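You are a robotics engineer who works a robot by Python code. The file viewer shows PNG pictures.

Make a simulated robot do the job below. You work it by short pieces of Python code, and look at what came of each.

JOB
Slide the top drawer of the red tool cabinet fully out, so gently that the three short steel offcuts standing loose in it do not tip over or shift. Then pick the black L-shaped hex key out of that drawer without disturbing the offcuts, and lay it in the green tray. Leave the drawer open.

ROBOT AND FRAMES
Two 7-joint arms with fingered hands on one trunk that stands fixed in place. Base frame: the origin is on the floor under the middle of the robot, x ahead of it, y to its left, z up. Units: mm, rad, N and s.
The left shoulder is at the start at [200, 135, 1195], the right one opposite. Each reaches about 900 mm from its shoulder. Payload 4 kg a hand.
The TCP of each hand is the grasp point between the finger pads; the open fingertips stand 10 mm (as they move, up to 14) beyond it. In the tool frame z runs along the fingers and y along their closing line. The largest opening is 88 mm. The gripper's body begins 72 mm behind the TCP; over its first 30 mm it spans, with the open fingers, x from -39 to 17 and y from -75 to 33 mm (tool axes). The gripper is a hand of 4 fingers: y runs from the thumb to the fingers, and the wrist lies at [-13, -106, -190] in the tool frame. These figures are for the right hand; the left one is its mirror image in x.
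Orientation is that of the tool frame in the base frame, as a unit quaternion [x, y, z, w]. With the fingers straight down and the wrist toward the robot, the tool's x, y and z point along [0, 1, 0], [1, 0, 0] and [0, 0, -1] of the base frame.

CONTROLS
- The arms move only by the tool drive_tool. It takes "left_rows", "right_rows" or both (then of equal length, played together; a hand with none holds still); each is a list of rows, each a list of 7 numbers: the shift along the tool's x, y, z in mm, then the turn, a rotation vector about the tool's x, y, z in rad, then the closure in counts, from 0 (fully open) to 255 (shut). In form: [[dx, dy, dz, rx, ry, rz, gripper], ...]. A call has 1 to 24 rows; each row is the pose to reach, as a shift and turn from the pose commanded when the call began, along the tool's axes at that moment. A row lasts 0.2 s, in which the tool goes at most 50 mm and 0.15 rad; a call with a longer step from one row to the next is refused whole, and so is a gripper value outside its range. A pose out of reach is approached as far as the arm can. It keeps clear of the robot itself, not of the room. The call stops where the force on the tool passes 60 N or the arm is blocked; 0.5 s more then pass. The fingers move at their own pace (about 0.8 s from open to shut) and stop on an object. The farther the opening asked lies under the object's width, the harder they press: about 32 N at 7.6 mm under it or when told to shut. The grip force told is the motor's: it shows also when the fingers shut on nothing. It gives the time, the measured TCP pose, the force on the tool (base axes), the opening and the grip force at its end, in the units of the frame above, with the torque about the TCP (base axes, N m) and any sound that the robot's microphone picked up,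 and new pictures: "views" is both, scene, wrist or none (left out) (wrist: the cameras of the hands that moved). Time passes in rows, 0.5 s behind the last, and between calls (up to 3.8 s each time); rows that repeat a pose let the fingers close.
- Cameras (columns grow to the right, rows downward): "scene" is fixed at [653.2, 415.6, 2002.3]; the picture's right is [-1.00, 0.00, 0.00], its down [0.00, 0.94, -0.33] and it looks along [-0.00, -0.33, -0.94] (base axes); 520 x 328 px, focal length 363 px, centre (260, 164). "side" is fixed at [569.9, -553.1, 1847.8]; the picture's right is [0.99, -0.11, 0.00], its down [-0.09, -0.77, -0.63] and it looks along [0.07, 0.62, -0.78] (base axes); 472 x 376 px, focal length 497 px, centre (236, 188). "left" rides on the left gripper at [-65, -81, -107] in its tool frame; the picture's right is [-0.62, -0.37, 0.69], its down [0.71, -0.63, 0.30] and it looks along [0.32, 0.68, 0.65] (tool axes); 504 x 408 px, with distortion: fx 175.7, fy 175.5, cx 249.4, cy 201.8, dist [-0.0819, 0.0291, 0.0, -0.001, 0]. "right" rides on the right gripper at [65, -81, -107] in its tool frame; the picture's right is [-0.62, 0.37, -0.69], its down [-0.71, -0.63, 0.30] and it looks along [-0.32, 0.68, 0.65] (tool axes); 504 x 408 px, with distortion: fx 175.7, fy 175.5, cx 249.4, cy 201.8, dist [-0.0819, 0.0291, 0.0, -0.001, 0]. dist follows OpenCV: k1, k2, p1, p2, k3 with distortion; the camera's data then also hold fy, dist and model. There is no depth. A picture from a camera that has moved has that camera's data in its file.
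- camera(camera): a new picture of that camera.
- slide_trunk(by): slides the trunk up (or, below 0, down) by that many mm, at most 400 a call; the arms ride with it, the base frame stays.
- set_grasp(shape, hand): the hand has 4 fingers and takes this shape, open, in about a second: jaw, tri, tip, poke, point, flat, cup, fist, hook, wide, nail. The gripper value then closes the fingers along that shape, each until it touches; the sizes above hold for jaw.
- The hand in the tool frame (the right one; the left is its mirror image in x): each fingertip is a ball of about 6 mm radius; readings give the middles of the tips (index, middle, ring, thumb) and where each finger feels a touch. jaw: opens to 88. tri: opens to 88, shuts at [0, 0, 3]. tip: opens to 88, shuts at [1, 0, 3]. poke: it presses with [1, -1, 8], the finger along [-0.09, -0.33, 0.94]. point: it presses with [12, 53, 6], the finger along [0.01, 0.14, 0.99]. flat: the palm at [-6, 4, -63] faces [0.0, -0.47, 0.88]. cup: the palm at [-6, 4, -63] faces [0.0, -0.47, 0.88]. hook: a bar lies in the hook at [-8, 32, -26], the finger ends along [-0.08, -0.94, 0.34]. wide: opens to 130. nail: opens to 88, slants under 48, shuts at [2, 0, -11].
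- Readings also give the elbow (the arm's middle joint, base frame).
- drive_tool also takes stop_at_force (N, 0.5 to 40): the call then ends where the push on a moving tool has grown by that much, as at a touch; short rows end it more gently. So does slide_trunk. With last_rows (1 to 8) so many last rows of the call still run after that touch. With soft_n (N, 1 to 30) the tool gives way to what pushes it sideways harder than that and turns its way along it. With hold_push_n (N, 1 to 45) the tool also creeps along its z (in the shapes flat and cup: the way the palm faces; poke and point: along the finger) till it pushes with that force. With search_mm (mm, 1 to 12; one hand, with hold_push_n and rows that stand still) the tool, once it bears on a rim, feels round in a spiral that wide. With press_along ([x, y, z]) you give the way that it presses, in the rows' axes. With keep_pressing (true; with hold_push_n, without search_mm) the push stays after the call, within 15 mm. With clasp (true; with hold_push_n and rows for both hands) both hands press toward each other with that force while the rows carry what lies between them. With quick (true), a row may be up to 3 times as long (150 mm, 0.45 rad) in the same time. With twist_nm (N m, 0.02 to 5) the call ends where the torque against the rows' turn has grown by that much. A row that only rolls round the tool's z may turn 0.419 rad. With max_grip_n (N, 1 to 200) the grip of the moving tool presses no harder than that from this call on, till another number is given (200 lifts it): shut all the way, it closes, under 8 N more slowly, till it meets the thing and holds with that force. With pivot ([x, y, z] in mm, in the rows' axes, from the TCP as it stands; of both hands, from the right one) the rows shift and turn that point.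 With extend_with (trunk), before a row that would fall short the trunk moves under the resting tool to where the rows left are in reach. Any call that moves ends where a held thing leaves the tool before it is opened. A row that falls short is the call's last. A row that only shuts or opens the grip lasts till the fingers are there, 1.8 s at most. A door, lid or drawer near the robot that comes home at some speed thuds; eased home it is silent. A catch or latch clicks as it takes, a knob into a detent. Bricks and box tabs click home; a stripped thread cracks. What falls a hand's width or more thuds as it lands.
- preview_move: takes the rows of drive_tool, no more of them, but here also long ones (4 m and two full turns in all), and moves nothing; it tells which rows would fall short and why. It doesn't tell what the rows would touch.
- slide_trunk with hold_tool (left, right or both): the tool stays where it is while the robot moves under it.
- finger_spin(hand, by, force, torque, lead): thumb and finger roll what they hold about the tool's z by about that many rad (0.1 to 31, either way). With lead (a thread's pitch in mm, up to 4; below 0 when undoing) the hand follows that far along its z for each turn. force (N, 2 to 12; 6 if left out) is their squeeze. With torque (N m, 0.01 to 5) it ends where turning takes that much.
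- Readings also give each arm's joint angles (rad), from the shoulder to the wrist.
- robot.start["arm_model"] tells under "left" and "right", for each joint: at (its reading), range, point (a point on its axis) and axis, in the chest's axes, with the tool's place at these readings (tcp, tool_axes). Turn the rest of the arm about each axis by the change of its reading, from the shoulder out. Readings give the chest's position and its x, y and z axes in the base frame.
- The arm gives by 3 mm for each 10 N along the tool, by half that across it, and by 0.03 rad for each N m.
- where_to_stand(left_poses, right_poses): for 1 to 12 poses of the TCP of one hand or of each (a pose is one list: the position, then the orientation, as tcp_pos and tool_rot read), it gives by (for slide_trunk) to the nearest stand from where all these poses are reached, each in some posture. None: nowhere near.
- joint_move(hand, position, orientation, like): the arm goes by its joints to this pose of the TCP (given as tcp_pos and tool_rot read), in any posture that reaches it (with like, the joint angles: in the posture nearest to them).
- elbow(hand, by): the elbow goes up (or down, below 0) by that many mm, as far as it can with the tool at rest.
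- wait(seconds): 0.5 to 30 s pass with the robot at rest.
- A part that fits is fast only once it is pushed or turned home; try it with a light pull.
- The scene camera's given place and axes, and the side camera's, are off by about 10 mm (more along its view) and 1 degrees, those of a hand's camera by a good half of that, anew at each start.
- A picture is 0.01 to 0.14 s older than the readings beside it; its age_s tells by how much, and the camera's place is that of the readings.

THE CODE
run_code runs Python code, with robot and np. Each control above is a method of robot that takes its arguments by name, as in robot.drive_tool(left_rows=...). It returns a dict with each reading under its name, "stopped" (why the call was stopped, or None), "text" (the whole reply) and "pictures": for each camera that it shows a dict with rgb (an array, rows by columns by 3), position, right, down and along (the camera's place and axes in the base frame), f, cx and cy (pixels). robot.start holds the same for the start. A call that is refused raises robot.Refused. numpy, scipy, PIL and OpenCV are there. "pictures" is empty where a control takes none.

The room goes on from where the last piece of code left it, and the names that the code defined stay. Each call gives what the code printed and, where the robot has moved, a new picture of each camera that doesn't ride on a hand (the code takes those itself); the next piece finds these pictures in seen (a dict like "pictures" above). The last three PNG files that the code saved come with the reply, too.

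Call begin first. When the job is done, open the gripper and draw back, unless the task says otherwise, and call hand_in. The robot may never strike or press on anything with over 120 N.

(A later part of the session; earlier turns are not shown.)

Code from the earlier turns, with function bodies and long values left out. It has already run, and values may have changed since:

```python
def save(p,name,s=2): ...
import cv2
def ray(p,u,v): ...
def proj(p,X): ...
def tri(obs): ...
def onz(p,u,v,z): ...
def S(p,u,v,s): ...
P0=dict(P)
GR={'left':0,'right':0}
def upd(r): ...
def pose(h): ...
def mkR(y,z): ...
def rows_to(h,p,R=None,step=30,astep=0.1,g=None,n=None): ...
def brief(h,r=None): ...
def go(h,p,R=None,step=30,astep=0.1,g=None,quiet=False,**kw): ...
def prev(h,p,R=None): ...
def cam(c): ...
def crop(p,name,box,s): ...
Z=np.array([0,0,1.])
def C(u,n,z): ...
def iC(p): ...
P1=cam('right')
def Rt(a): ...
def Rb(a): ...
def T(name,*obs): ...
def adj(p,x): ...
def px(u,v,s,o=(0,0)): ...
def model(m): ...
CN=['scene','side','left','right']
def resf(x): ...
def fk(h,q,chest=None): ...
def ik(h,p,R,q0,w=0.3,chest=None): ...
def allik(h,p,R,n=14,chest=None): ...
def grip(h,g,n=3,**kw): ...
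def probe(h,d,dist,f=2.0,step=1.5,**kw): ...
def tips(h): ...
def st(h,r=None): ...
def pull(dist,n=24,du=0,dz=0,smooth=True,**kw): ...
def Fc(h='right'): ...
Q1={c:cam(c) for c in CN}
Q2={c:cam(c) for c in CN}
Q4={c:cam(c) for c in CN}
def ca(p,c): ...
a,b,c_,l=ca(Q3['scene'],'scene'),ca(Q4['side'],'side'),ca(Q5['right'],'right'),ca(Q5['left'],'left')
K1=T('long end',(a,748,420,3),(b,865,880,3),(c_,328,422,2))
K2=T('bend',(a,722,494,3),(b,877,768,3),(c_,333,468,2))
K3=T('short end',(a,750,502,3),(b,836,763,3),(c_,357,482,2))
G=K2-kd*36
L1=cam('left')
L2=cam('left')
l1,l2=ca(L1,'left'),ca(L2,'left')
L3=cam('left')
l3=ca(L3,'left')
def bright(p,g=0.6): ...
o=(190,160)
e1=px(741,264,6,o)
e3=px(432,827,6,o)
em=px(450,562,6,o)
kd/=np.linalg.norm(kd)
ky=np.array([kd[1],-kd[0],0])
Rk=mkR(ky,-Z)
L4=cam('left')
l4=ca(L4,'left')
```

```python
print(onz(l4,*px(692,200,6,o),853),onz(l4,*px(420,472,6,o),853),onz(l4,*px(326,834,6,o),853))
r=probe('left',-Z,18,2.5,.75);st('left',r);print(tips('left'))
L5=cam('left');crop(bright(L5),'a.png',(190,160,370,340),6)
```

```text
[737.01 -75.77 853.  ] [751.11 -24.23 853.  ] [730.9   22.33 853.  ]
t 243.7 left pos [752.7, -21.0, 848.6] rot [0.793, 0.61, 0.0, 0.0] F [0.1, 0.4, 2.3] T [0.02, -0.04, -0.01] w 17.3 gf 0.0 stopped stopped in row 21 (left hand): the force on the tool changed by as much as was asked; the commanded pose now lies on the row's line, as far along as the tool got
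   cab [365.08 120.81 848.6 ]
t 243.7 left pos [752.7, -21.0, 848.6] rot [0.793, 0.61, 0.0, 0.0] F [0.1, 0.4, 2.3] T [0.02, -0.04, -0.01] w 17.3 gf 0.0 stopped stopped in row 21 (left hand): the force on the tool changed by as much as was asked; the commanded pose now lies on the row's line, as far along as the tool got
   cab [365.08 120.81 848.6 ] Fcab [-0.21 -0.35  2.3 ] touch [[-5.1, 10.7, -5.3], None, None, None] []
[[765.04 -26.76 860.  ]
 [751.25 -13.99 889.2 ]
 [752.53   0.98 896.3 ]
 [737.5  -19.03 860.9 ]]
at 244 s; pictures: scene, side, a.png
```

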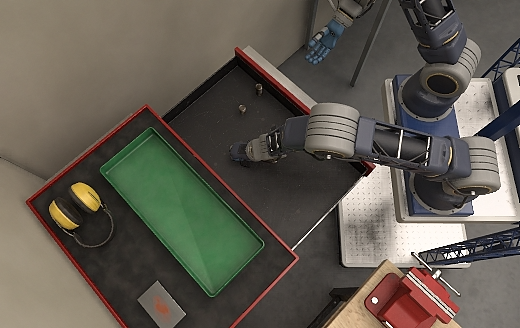

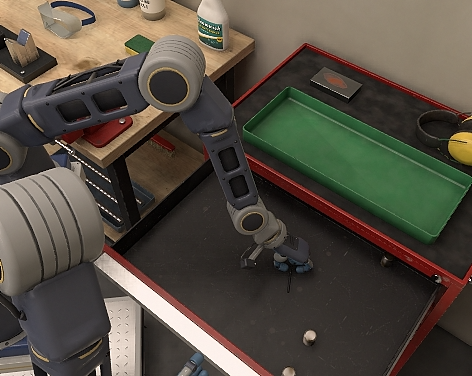

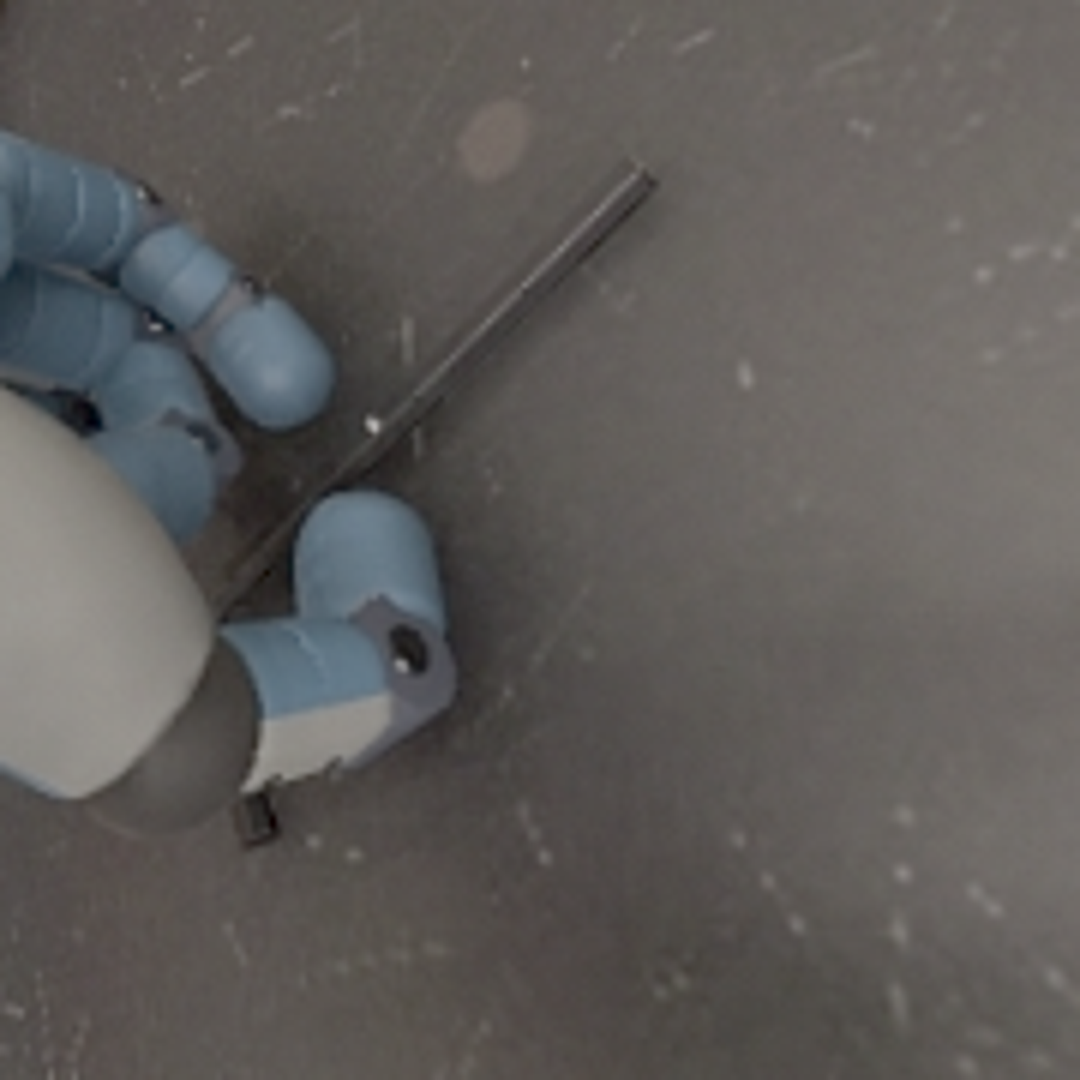

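```python
l5=ca(L5,'left');p,R_=pose('left')
for uv in [(647,171),(370,450),(228,600),(263,843)]:print(R_.inv().apply(onz(l5,*px(*uv,6,o),856.5)-p))
r=grip('left',205,4,hold_push_n=3);st('left',r);print(r['left_fingertips'])
r=grip('left',255,8,hold_push_n=3,max_grip_n=5);st('left',r);print(r['left_fingertips'])
L6=cam('left');crop(bright(L6),'a.png',(190,160,370,340),6)
```

```text
[-57.81  -5.36  -7.9 ]
[-8.01 -4.26 -7.9 ]
[23.86 -4.66 -7.9 ]
[ 31.61 -35.13  -7.9 ]
t 244.6 left pos [752.7, -21.0, 848.7] rot [0.793, 0.61, 0.0, 0.0] F [0.1, 1.0, 2.4] T [-0.04, -0.04, 0.02] w 17.2 gf 0.2 stopped None
   cab [365.08 120.81 848.7 ] Fcab [-0.63 -0.78  2.4 ] touch [[-5.2, 11.3, -4.1], None, None, None] []
[[-1.3, 14.0, -9.3], [6.4, -3.2, -40.6], [21.2, -5.8, -47.7], [-2.0, -15.2, -12.3]]
t 247.0 left pos [753.0, -20.7, 847.3] rot [0.793, 0.61, -0.001, 0.001] F [-0.1, 0.5, 3.3] T [-0.03, 0.01, 0.03] w 2.5 gf 5.4 stopped None
   cab [365.09 120.38 847.3 ] Fcab [-0.42 -0.28  3.3 ] touch [[-4.9, 3.7, -6.6], None, None, [-1.7, -4.1, -8.6]] []
[[-4.1, 4.5, -10.8], [6.8, -2.8, -47.4], [20.3, -5.0, -52.5], [-2.2, -8.2, -12.0]]
at 247 s; pictures: scene, side, a.png
```

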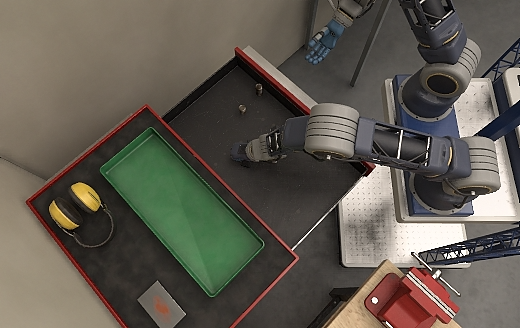

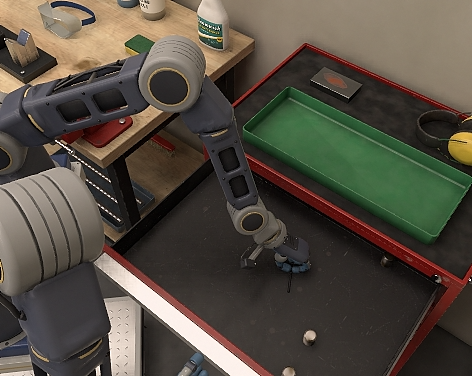

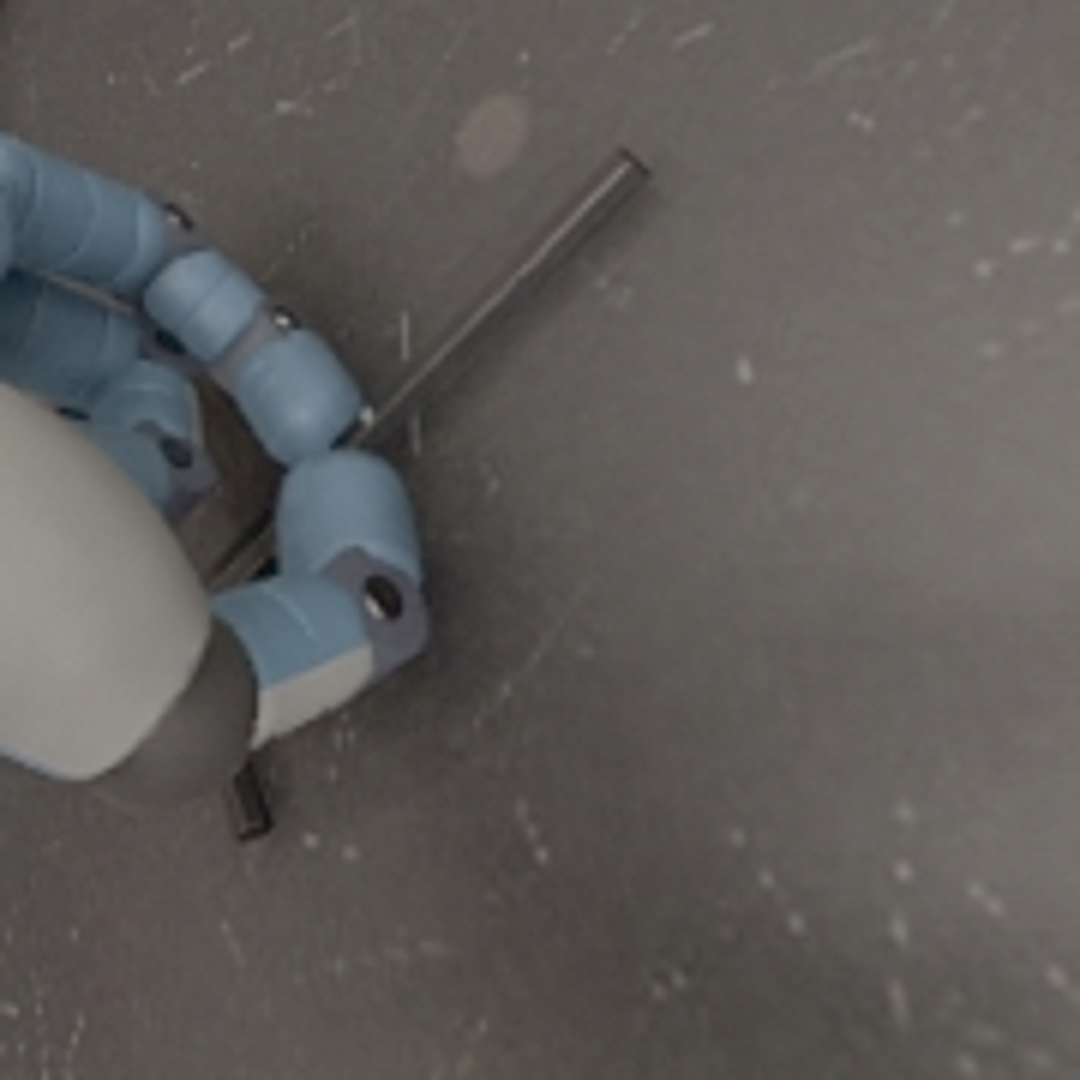

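```python
rows=[[0,0,-d,0,0,0,255] for d in (1,2.5,4.5,7,10,13,15,16,16,16)]
r=upd(robot.drive_tool(left_rows=rows));st('left',r);print(r['left_fingertips'])
L7=cam('left');crop(bright(L7),'a.png',(190,160,370,340),6)
```

```text
t 249.1 left pos [752.4, -20.7, 861.4] rot [0.793, 0.609, 0.0, 0.0] F [0.2, 0.1, -0.3] T [-0.03, 0.01, 0.0] w 1.9 gf 5.1 stopped None
   cab [364.66 120.81 861.4 ] Fcab [ 0.07 -0.21 -0.3 ] touch [[-1.4, 1.0, -8.6], None, None, [-2.0, -3.8, -7.8]] []
[[-4.1, 4.5, -10.8], [6.8, -2.8, -47.4], [20.3, -5.0, -52.5], [-2.2, -8.2, -12.0]]
at 249 s; pictures: scene, side, a.png
```

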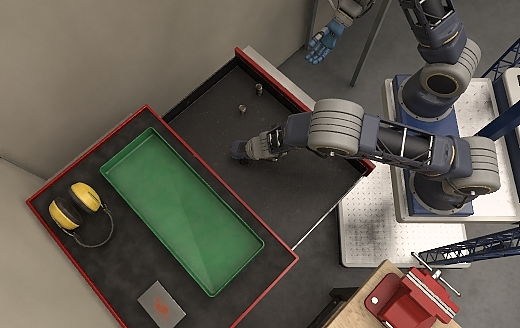

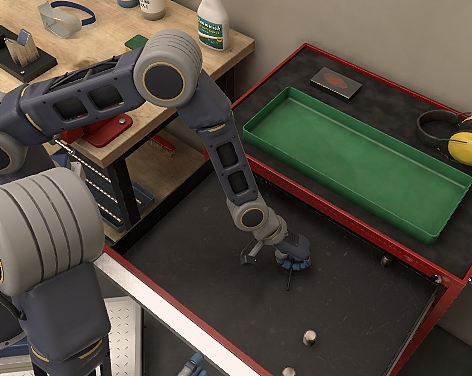

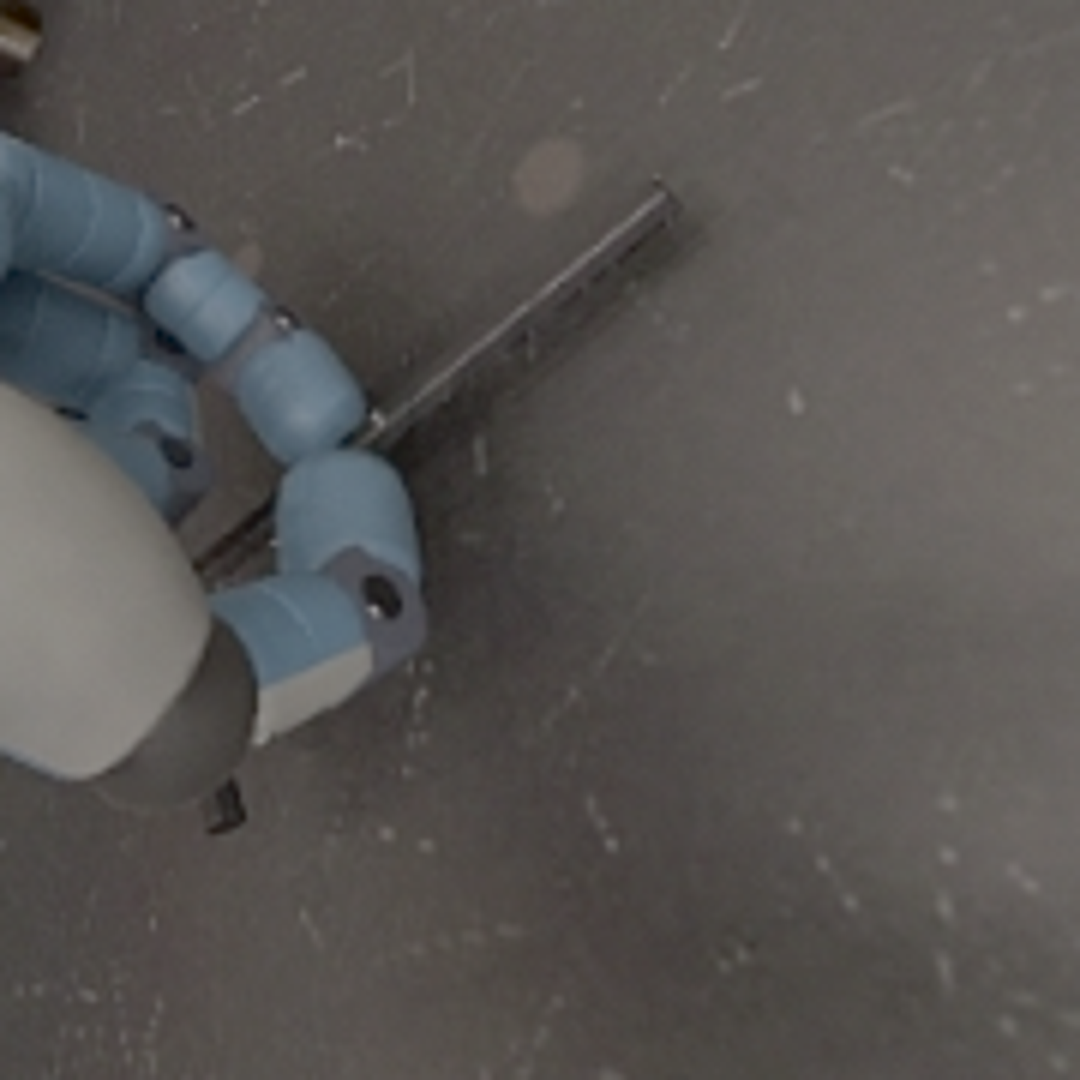

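```python
rows=[[0,0,-d,0,0,0,255] for d in (1,2.5,4.5,7,10,13,15,16,16,16)]
r=upd(robot.drive_tool(left_rows=rows));st('left',r);print(r['left_fingertips'])
L8=cam('left')
r=upd(robot.wait(seconds=3));st('left',r);print(r['left_fingertips'])
L9=cam('left')
im=np.hstack([bright(q)['rgb'][170:320,200:330] for q in (L7,L8,L9)]);save({'rgb':im},'a.png',4.5)
```

```text
t 251.2 left pos [752.5, -20.2, 877.3] rot [0.793, 0.61, 0.0, 0.0] F [0.6, 0.0, 0.1] T [0.02, 0.01, 0.01] w 1.1 gf 5.3 stopped None
   cab [364.38 120.38 877.3 ] Fcab [ 0.43 -0.42  0.1 ] touch [[-2.8, 1.3, -6.9], None, None, [-1.4, -2.8, -6.7]] []
[[-3.3, 5.5, -11.3], [6.5, -1.5, -47.7], [21.1, -3.8, -53.5], [-2.2, -8.2, -12.0]]
t 254.2 left pos [752.5, -20.3, 877.2] rot [0.793, 0.61, 0.0, 0.0] F [-0.5, 0.9, -0.2] T [0.02, -0.04, 0.02] w 1.0 gf 5.4 stopped None
   cab [364.45 120.45 877.2 ] Fcab [-0.99 -0.29 -0.2 ] touch [[-1.6, 0.9, -6.7], None, None, [-2.4, -4.3, -7.8]] []
[[-4.1, 4.0, -11.1], [6.5, -1.5, -47.7], [21.1, -3.8, -53.5], [-2.8, -7.8, -12.2]]
at 254 s; pictures: scene, side, a.png
```

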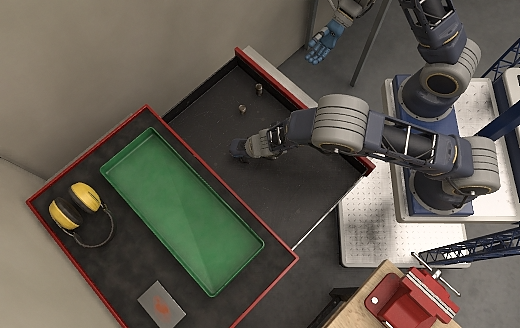

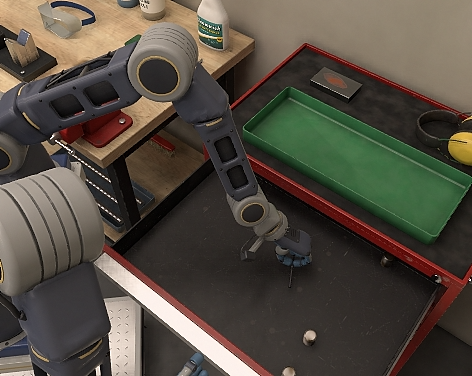

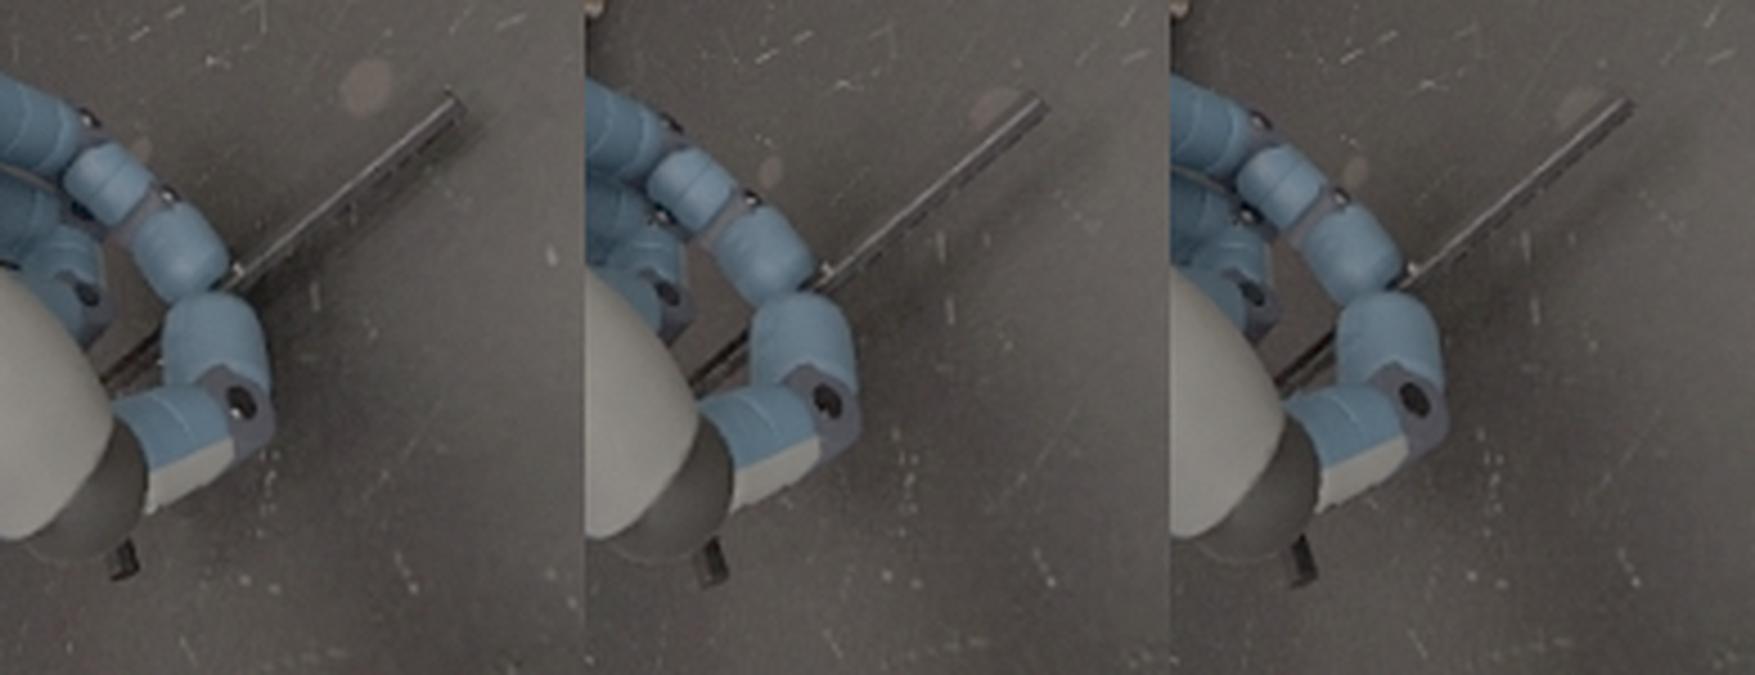

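```python
s0,d0,l0=ca(P0['scene'],'scene'),ca(P0['side'],'side'),ca(P0['left'],'left')
T('near-front',(s0,795,735,3),(d0,728,381,3),(l0,638,447,2))
T('far-front',(s0,454,380,3),(d0,1302,713,3),(l0,652,128,2))
T('near-back',(s0,637,893,3),(d0,866,260,3),(l0,506,445,2))
T('far-back',(s0,299,512,3),(l0,547,187,2))
T('near-back floor',(d0,868,293,3),(ca(P1,'right'),597,129,2.5))
T('near-front base',(d0,731,415,3),(ca(P1,'right'),487,135,2.5))
r=upd(robot.wait(seconds=4));st('left',r);print(r['left_fingertips'])
L10=cam('left')
im=np.hstack([bright(q)['rgb'][170:320,200:330] for q in (L8,L9,L10)]);save({'rgb':im},'a.png',4.5)
p,R_=pose('left')
rows=rows_to('left',p+Z*165,n=4)+rows_to('left',C(330,-140,1042),n=1)+rows_to('left',C(330,-140,955),n=1)
print(robot.preview_move(left_rows=rows)['text'])
```

```text
near-front [674.2 291.7 999. ] [ 88.9  -45.52 999.  ] [2.8, 3.9, 5.2]
far-front [1026.4  -59.9  999.1] [586.56 -44.64 999.1 ] [1.3, 2.1, 1.4]
near-back [812.  430.7 999.2] [  88.56 -241.25  999.2 ] [2.6, 2.0, 1.1]
far-back [1159.9   85.  1009.8] [ 579.01 -241.52 1009.8 ] [2.7, 2.7]
near-back floor [815.5 415.6 973.3] [ 101.69 -233.01  973.3 ] [0.5, 0.5]
near-front base [680.4 292.3 962.3] [ 92.87 -50.32 962.3 ] [0.7, 0.7]
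t 258.2 left pos [752.5, -20.3, 877.2] rot [0.793, 0.61, 0.0, 0.0] F [-0.1, -0.5, 0.0] T [0.03, -0.03, 0.04] w 1.0 gf 5.1 stopped None
   cab [364.45 120.45 877.2 ] Fcab [0.28 0.43 0.  ] touch [[-1.6, 0.4, -7.2], None, None, [-1.6, -4.4, -6.6]] []
[[-4.1, 4.0, -11.1], [6.5, -1.5, -47.7], [21.1, -3.8, -53.5], [-2.8, -7.8, -12.2]]
every row is in reach
left fingertips at the last pose, as now bent (base frame): [[915.0, 183.0, 967.0], [911.0, 195.0, 1004.0], [913.0, 210.0, 1009.0], [903.0, 187.0, 968.0]]
at 258 s; pictures: scene, side, a.png
```

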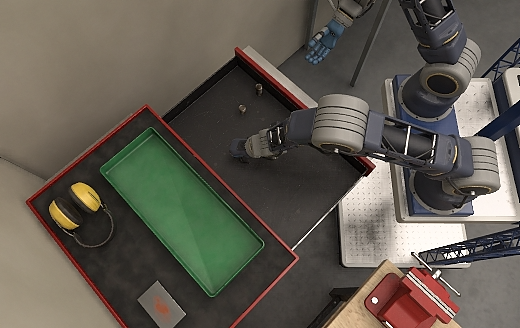

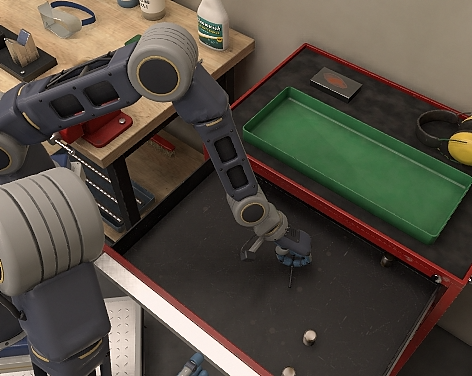

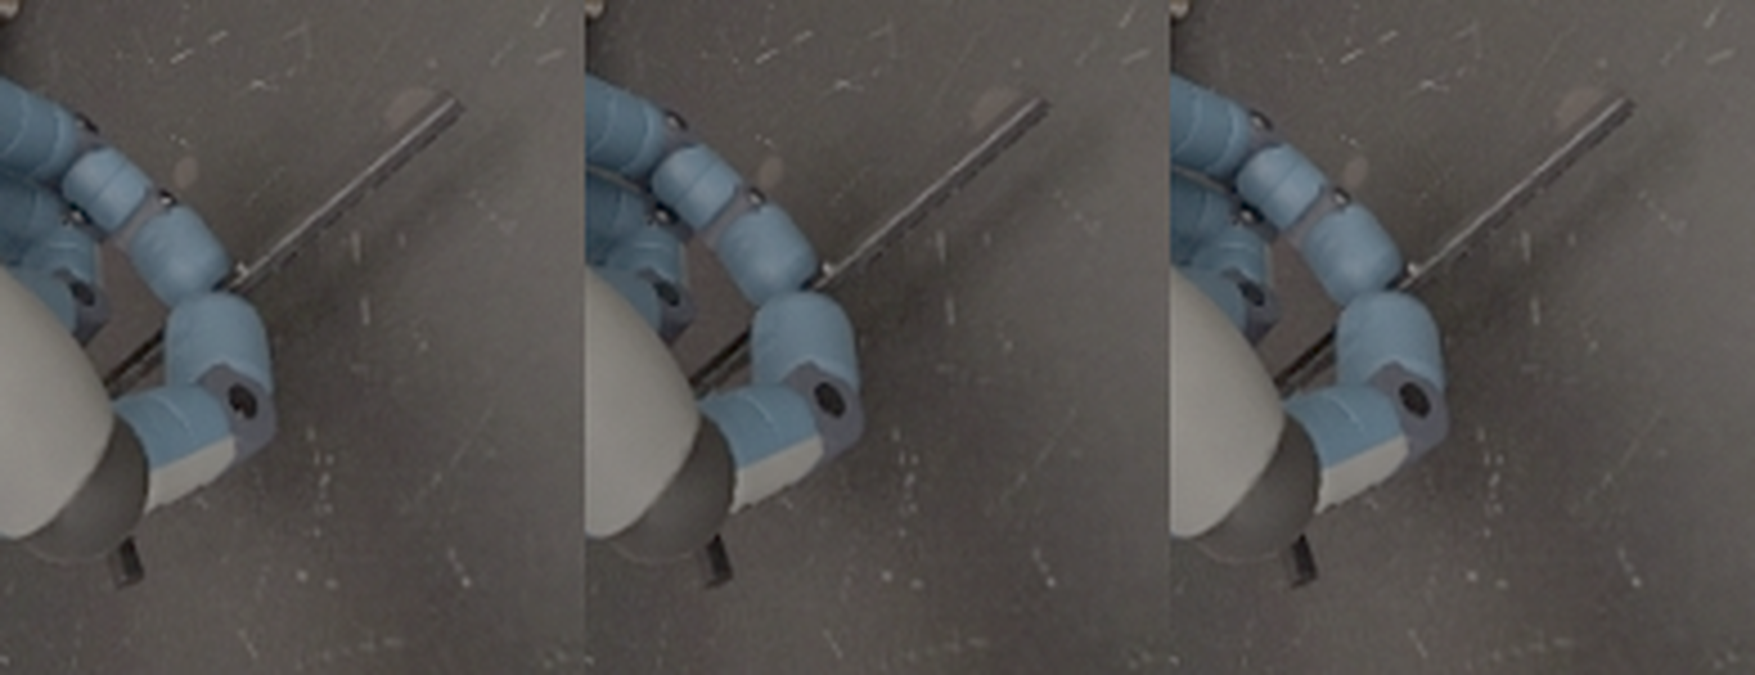

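```python
def smooth(h,p,n=24,**kw):
    p0,R0=pose(h);d=R0.inv().apply(np.array(p,float)-p0)
    v=np.minimum(1,np.minimum(np.arange(n)+.5,n-.5-np.arange(n))/(n/4));s=np.cumsum(v)/v.sum()
    r=upd(robot.drive_tool(**{h+'_rows':[[*map(float,d*k),0,0,0,GR[h]] for k in s]},**kw));st(h,r);return r
r=smooth('left',C(345,115,1035))
La=cam('left')
ok=(not r['stopped']) and r.get('left_touch') and r['left_touch'][0] and r['left_touch'][3]
print(ok,r['left_fingertips'])
if ok:
    r=smooth('left',C(320,-138,1035))
Lb=cam('left')
im=np.hstack([bright(q)['rgb'][170:320,200:330] for q in (L10,La,Lb)]);save({'rgb':im},'a.png',4.5)
save(Lb,'b.png',2)
```

```text
t 263.2 left pos [742.5, -2.5, 1035.5] rot [0.793, 0.61, 0.0, 0.0] F [-0.1, -0.1, 0.5] T [-0.02, 0.03, 0.0] w 1.0 gf 4.8 stopped None
   cab [ 344.81  114.88 1035.5 ] Fcab [-0.    0.14  0.5 ] touch [[-1.9, 1.3, -6.9], None, None, [-2.5, -3.5, -7.4]] []
[-2.5, -3.5, -7.4] [[-4.1, 4.0, -11.1], [6.5, -1.5, -47.7], [21.1, -3.8, -53.5], [-2.8, -7.8, -12.2]]
t 268.2 left pos [902.8, 193.8, 1034.7] rot [0.793, 0.609, 0.0, 0.0] F [0.7, 0.3, -0.6] T [0.02, -0.01, -0.02] w 0.6 gf 5.0 stopped None
   cab [ 320.01 -137.34 1034.7 ] Fcab [ 0.28 -0.71 -0.6 ] touch [[-2.4, -0.1, -7.3], None, None, [-2.0, -3.8, -6.5]] []
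at 268 s; pictures: scene, side, a.png, b.png
```

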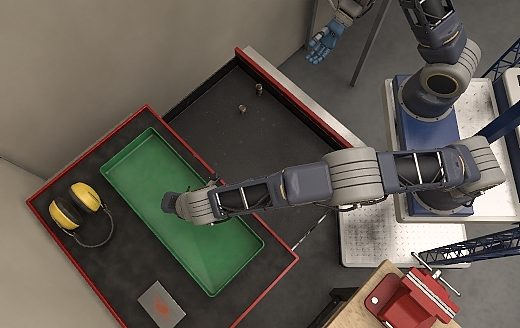

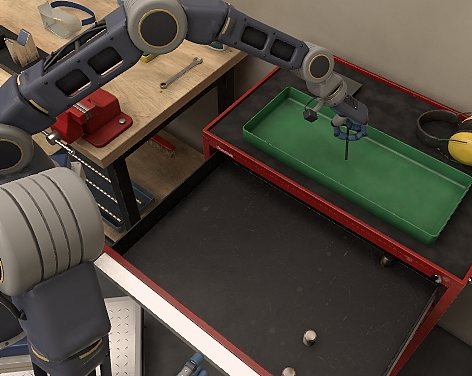

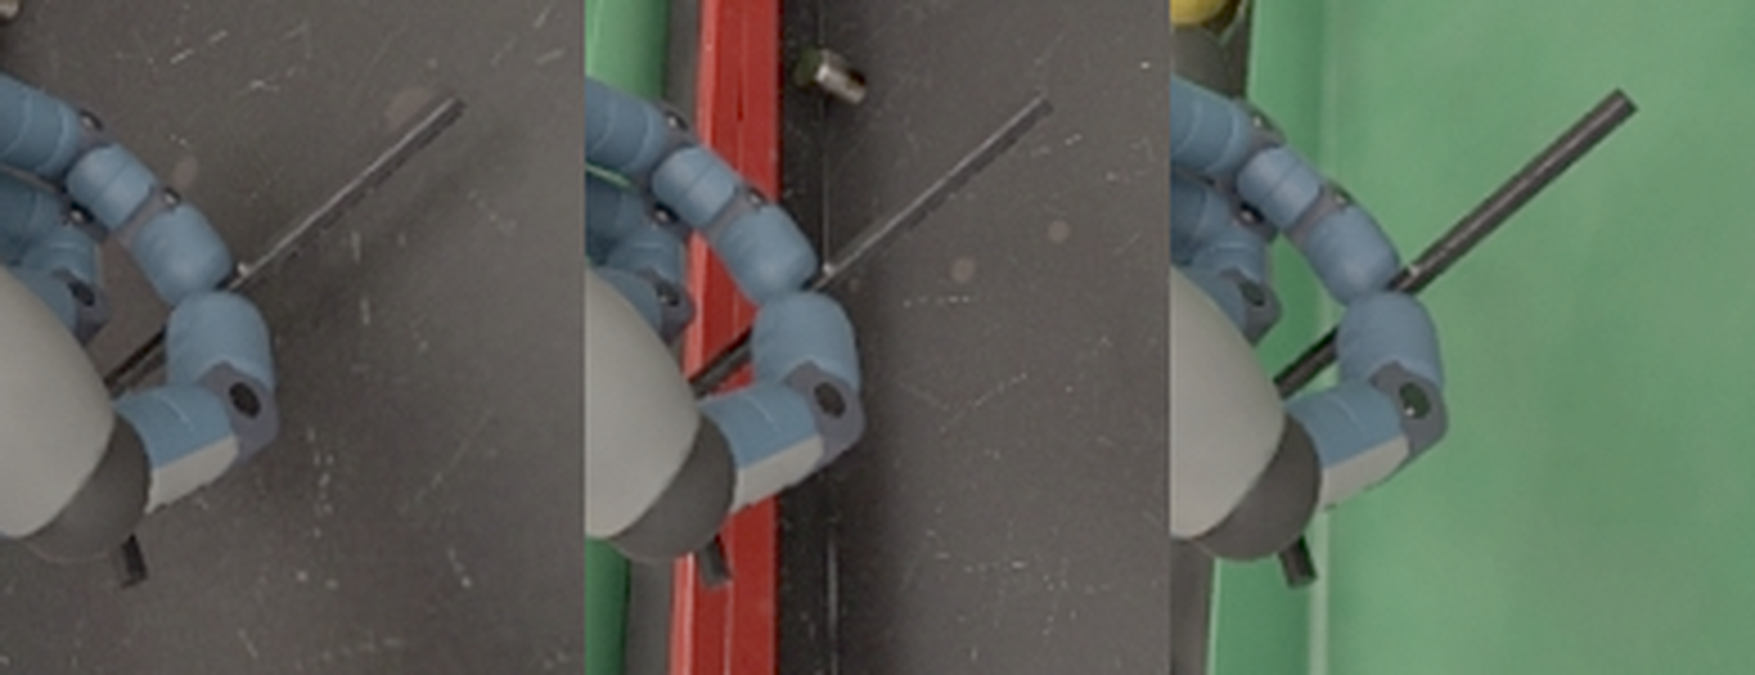

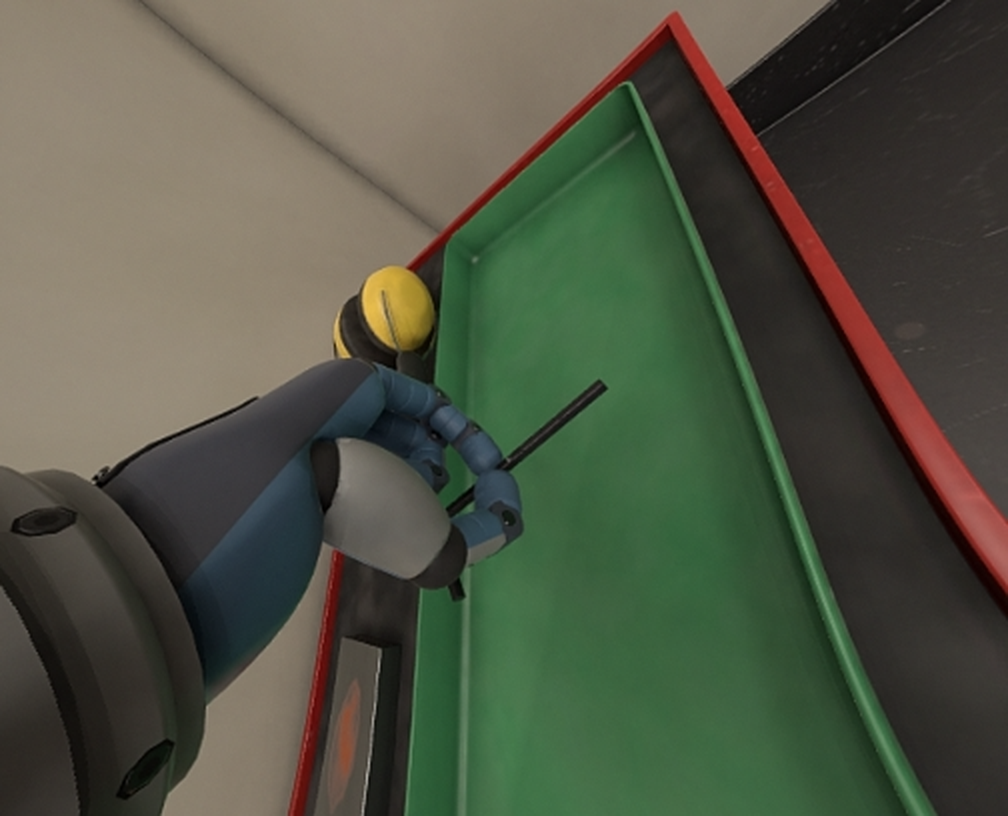

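```python
r=smooth('left',C(320,-148,982),n=16,stop_at_force=2.5)
if not r['stopped']:
    r=probe('left',-Z,30,1.8,1.25);st('left',r)
Lc=cam('left');crop(Lc,'a.png',(190,160,370,340),5)
```

```text
t 271.7 left pos [910.6, 200.7, 981.9] rot [0.793, 0.61, 0.0, 0.0] F [0.2, -0.7, 0.0] T [-0.02, -0.05, 0.01] w 0.6 gf 4.7 stopped None
   cab [ 320.67 -147.73  981.9 ] Fcab [0.64 0.36 0.  ] touch [[-2.3, 1.2, -7.1], None, None, [-1.3, -4.4, -7.3]] []
t 276.4 left pos [911.9, 201.7, 959.4] rot [0.793, 0.609, -0.001, 0.0] F [-0.1, -0.5, 0.3] T [-0.02, 0.02, 0.0] w 1.5 gf 5.1 stopped stopped in row 21 (left hand): the force on the tool changed by as much as was asked; the commanded pose now lies on the row's line, as far along as the tool got
   cab [ 320.89 -149.35  959.4 ]
t 276.4 left pos [911.9, 201.7, 959.4] rot [0.793, 0.609, -0.001, 0.0] F [-0.1, -0.5, 0.3] T [-0.02, 0.02, 0.0] w 1.5 gf 5.1 stopped stopped in row 21 (left hand): the force on the tool changed by as much as was asked; the commanded pose now lies on the row's line, as far along as the tool got
   cab [ 320.89 -149.35  959.4 ] Fcab [0.28 0.43 0.3 ] touch [[-1.2, -0.1, -7.2], None, None, [-0.7, -3.7, -7.2]] []
at 276 s; pictures: scene, side, a.png
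```

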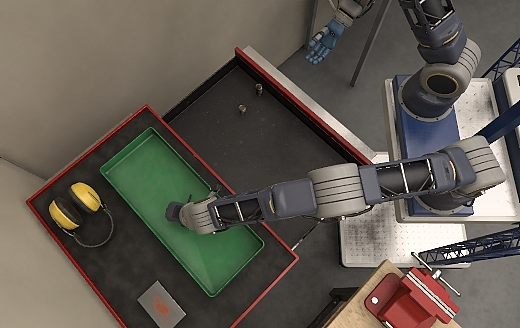

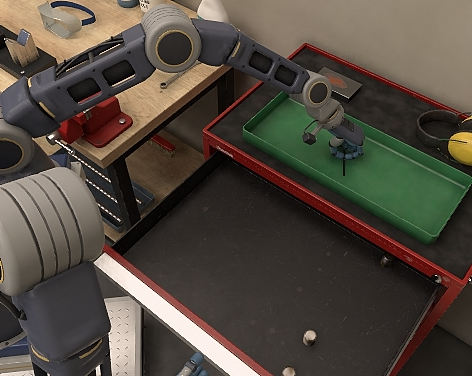

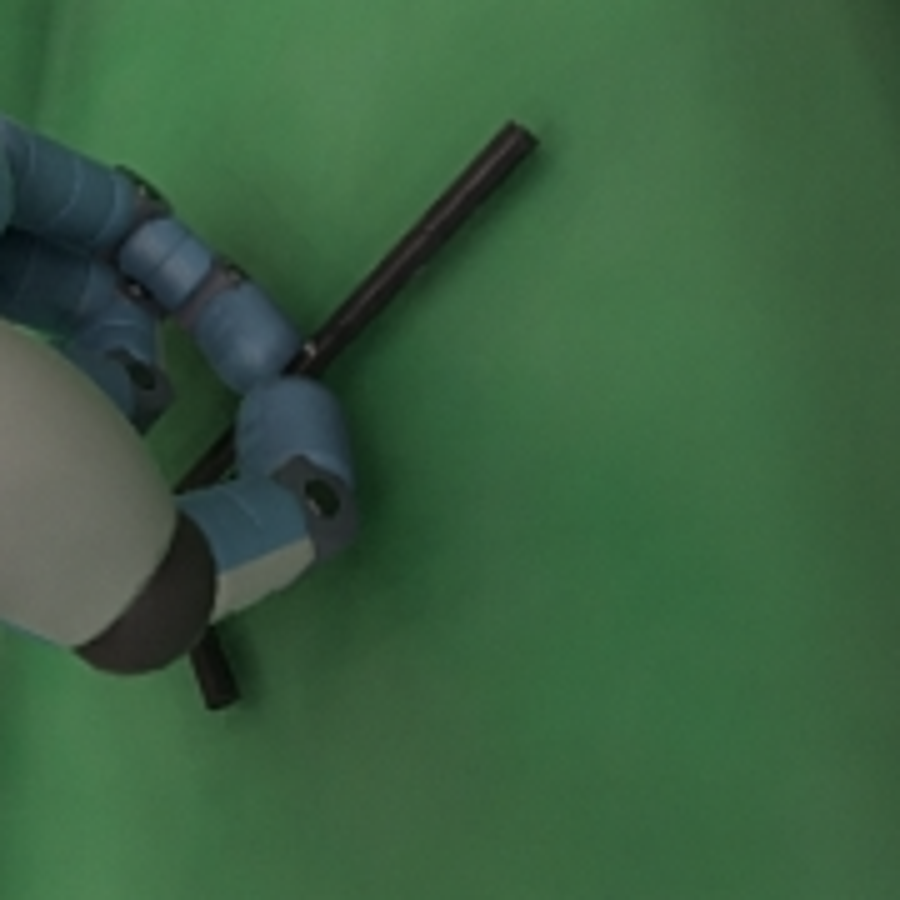

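```python
rows=[[0,0,0,0,0,0,g] for g in (240,228,216,205,195,195)]
r=upd(robot.drive_tool(left_rows=rows));GR['left']=195;st('left',r)
r=smooth('left',pose('left')[0]+Z*40,n=10)
Ld=cam('left')
r=smooth('left',pose('left')[0]+Z*90,n=10)
Le=cam('left')
crop(Ld,'a.png',(190,160,370,340),4);save(Le,'b.png',2)
prev('left',[600,280,1240],mkR([1,0,0],-Z))
```

```text
t 278.4 left pos [911.8, 201.7, 959.2] rot [0.793, 0.61, 0.0, 0.0] F [-0.5, -0.3, -0.1] T [0.03, -0.01, 0.0] w 21.4 gf 0.0 stopped None
   cab [ 320.82 -149.28  959.2 ] Fcab [-0.14  0.57 -0.1 ] touch None []
t 280.9 left pos [910.6, 201.8, 1001.2] rot [0.793, 0.61, 0.0, 0.0] F [0.3, -0.1, 0.0] T [-0.01, -0.03, -0.03] w 21.5 gf 0.2 stopped None
   cab [ 319.9  -148.51 1001.2 ] Fcab [ 0.28 -0.14  0.  ] touch None []
t 283.2 left pos [909.8, 201.4, 1089.6] rot [0.793, 0.61, 0.0, 0.0] F [0.2, -0.5, 0.2] T [0.0, -0.01, 0.0] w 21.5 gf 0.2 stopped None
   cab [ 319.61 -147.66 1089.6 ] Fcab [0.49 0.21 0.2 ] touch None []
every row is in reach
left fingertips at the last pose, as now bent (base frame): [[616.0, 278.0, 1250.0], [597.0, 287.0, 1279.0], [594.0, 301.0, 1286.0], [583.0, 278.0, 1251.0]]
at 283 s; pictures: scene, side, a.png, b.png
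```

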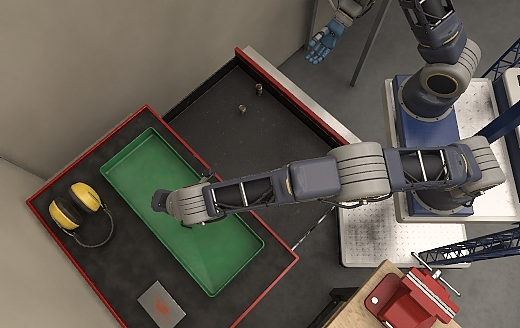

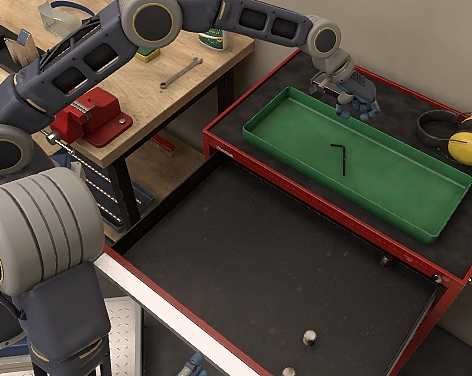

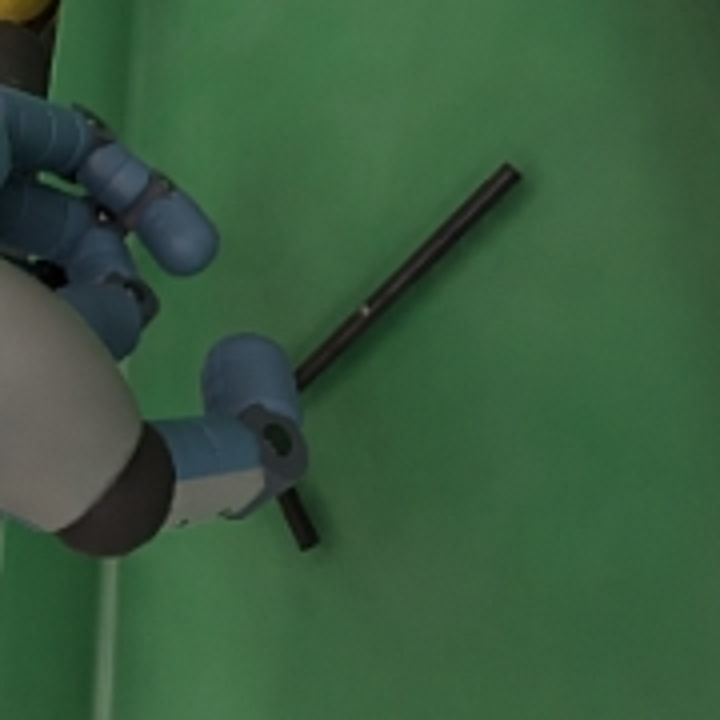

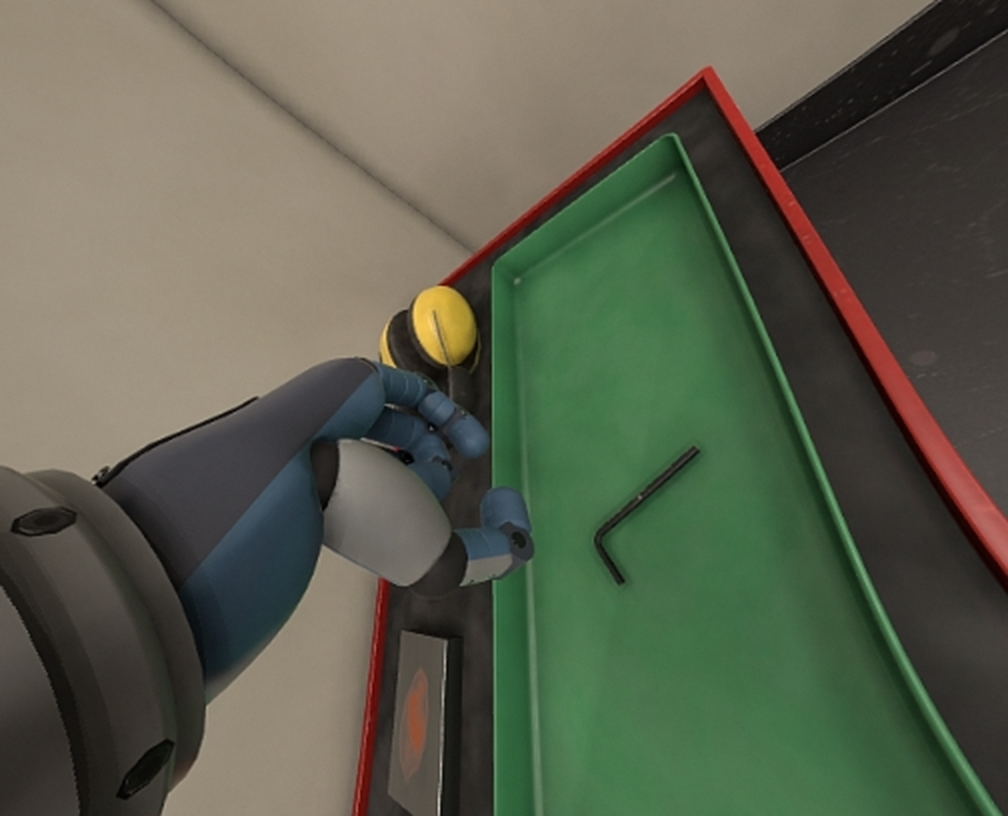

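```python
r=go('left',[600,280,1240],mkR([1,0,0],-Z),step=20,g=0)
r=grip('right',0,4);brief('right')
F={c:cam(c) for c in CN}
def shift(a,b,box):
    x0,y0,x1,y1=box
    A=cv2.cvtColor(np.asarray(a['rgb']),cv2.COLOR_RGB2GRAY)[y0:y1,x0:x1].astype(np.float32);B=cv2.cvtColor(np.asarray(b['rgb']),cv2.COLOR_RGB2GRAY)[y0:y1,x0:x1].astype(np.float32)
    try:
        _,W=cv2.findTransformECC(A,B,np.eye(2,3,dtype=np.float32),cv2.MOTION_TRANSLATION);return W[:,2]
    except Exception as e:return None
for nm,c,box in [('off1','scene',(251,81,267,98)),('off2','scene',(234,100,251,118)),('drawer corner','scene',(228,40,260,66)),('off2 side','side',(298,326,322,350)),('off3 side','side',(376,252,396,272))]:
    print(nm,'px shift since end stop',shift(Q4[c],F[c],box))
print('tray',shift(P0['scene'],F['scene'],(95,120,160,180)))
print('wrist view during the pull, off2/off3:',shift(Q1['right'],Q2['right'],(106,152,124,174)))
save(F['scene'],'a.png',3);save(F['side'],'b.png',3);save(F['right'],'c.png',2)
```

```text
t 287.1 left pos [599.2, 281.5, 1239.1] rot [0.707, 0.707, 0.0, 0.002] F [1.1, -1.0, 0.0] T [-0.03, 0.02, -0.01] w 76.0 gf 0.1 stopped None
t 293.0 right pos [538.4, -286.6, 1059.6] rot [0.655, -0.27, 0.27, -0.652] F [1.3, -0.1, -0.1] T [0.01, -0.02, 0.0] w 82.6 gf 0.0 stopped None
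off1 px shift since end stop [0.04 0.06]
off2 px shift since end stop [-0.05 -0.  ]
drawer corner px shift since end stop [ 0.01 -0.01]
off2 side px shift since end stop [ 0.02 -0.03]
off3 side px shift since end stop [ 0.   -0.08]
tray [-0.01  0.01]
wrist view during the pull, off2/off3: [ 0.55 -0.08]
at 294 s; pictures: scene, side, a.png, b.png, c.png
```

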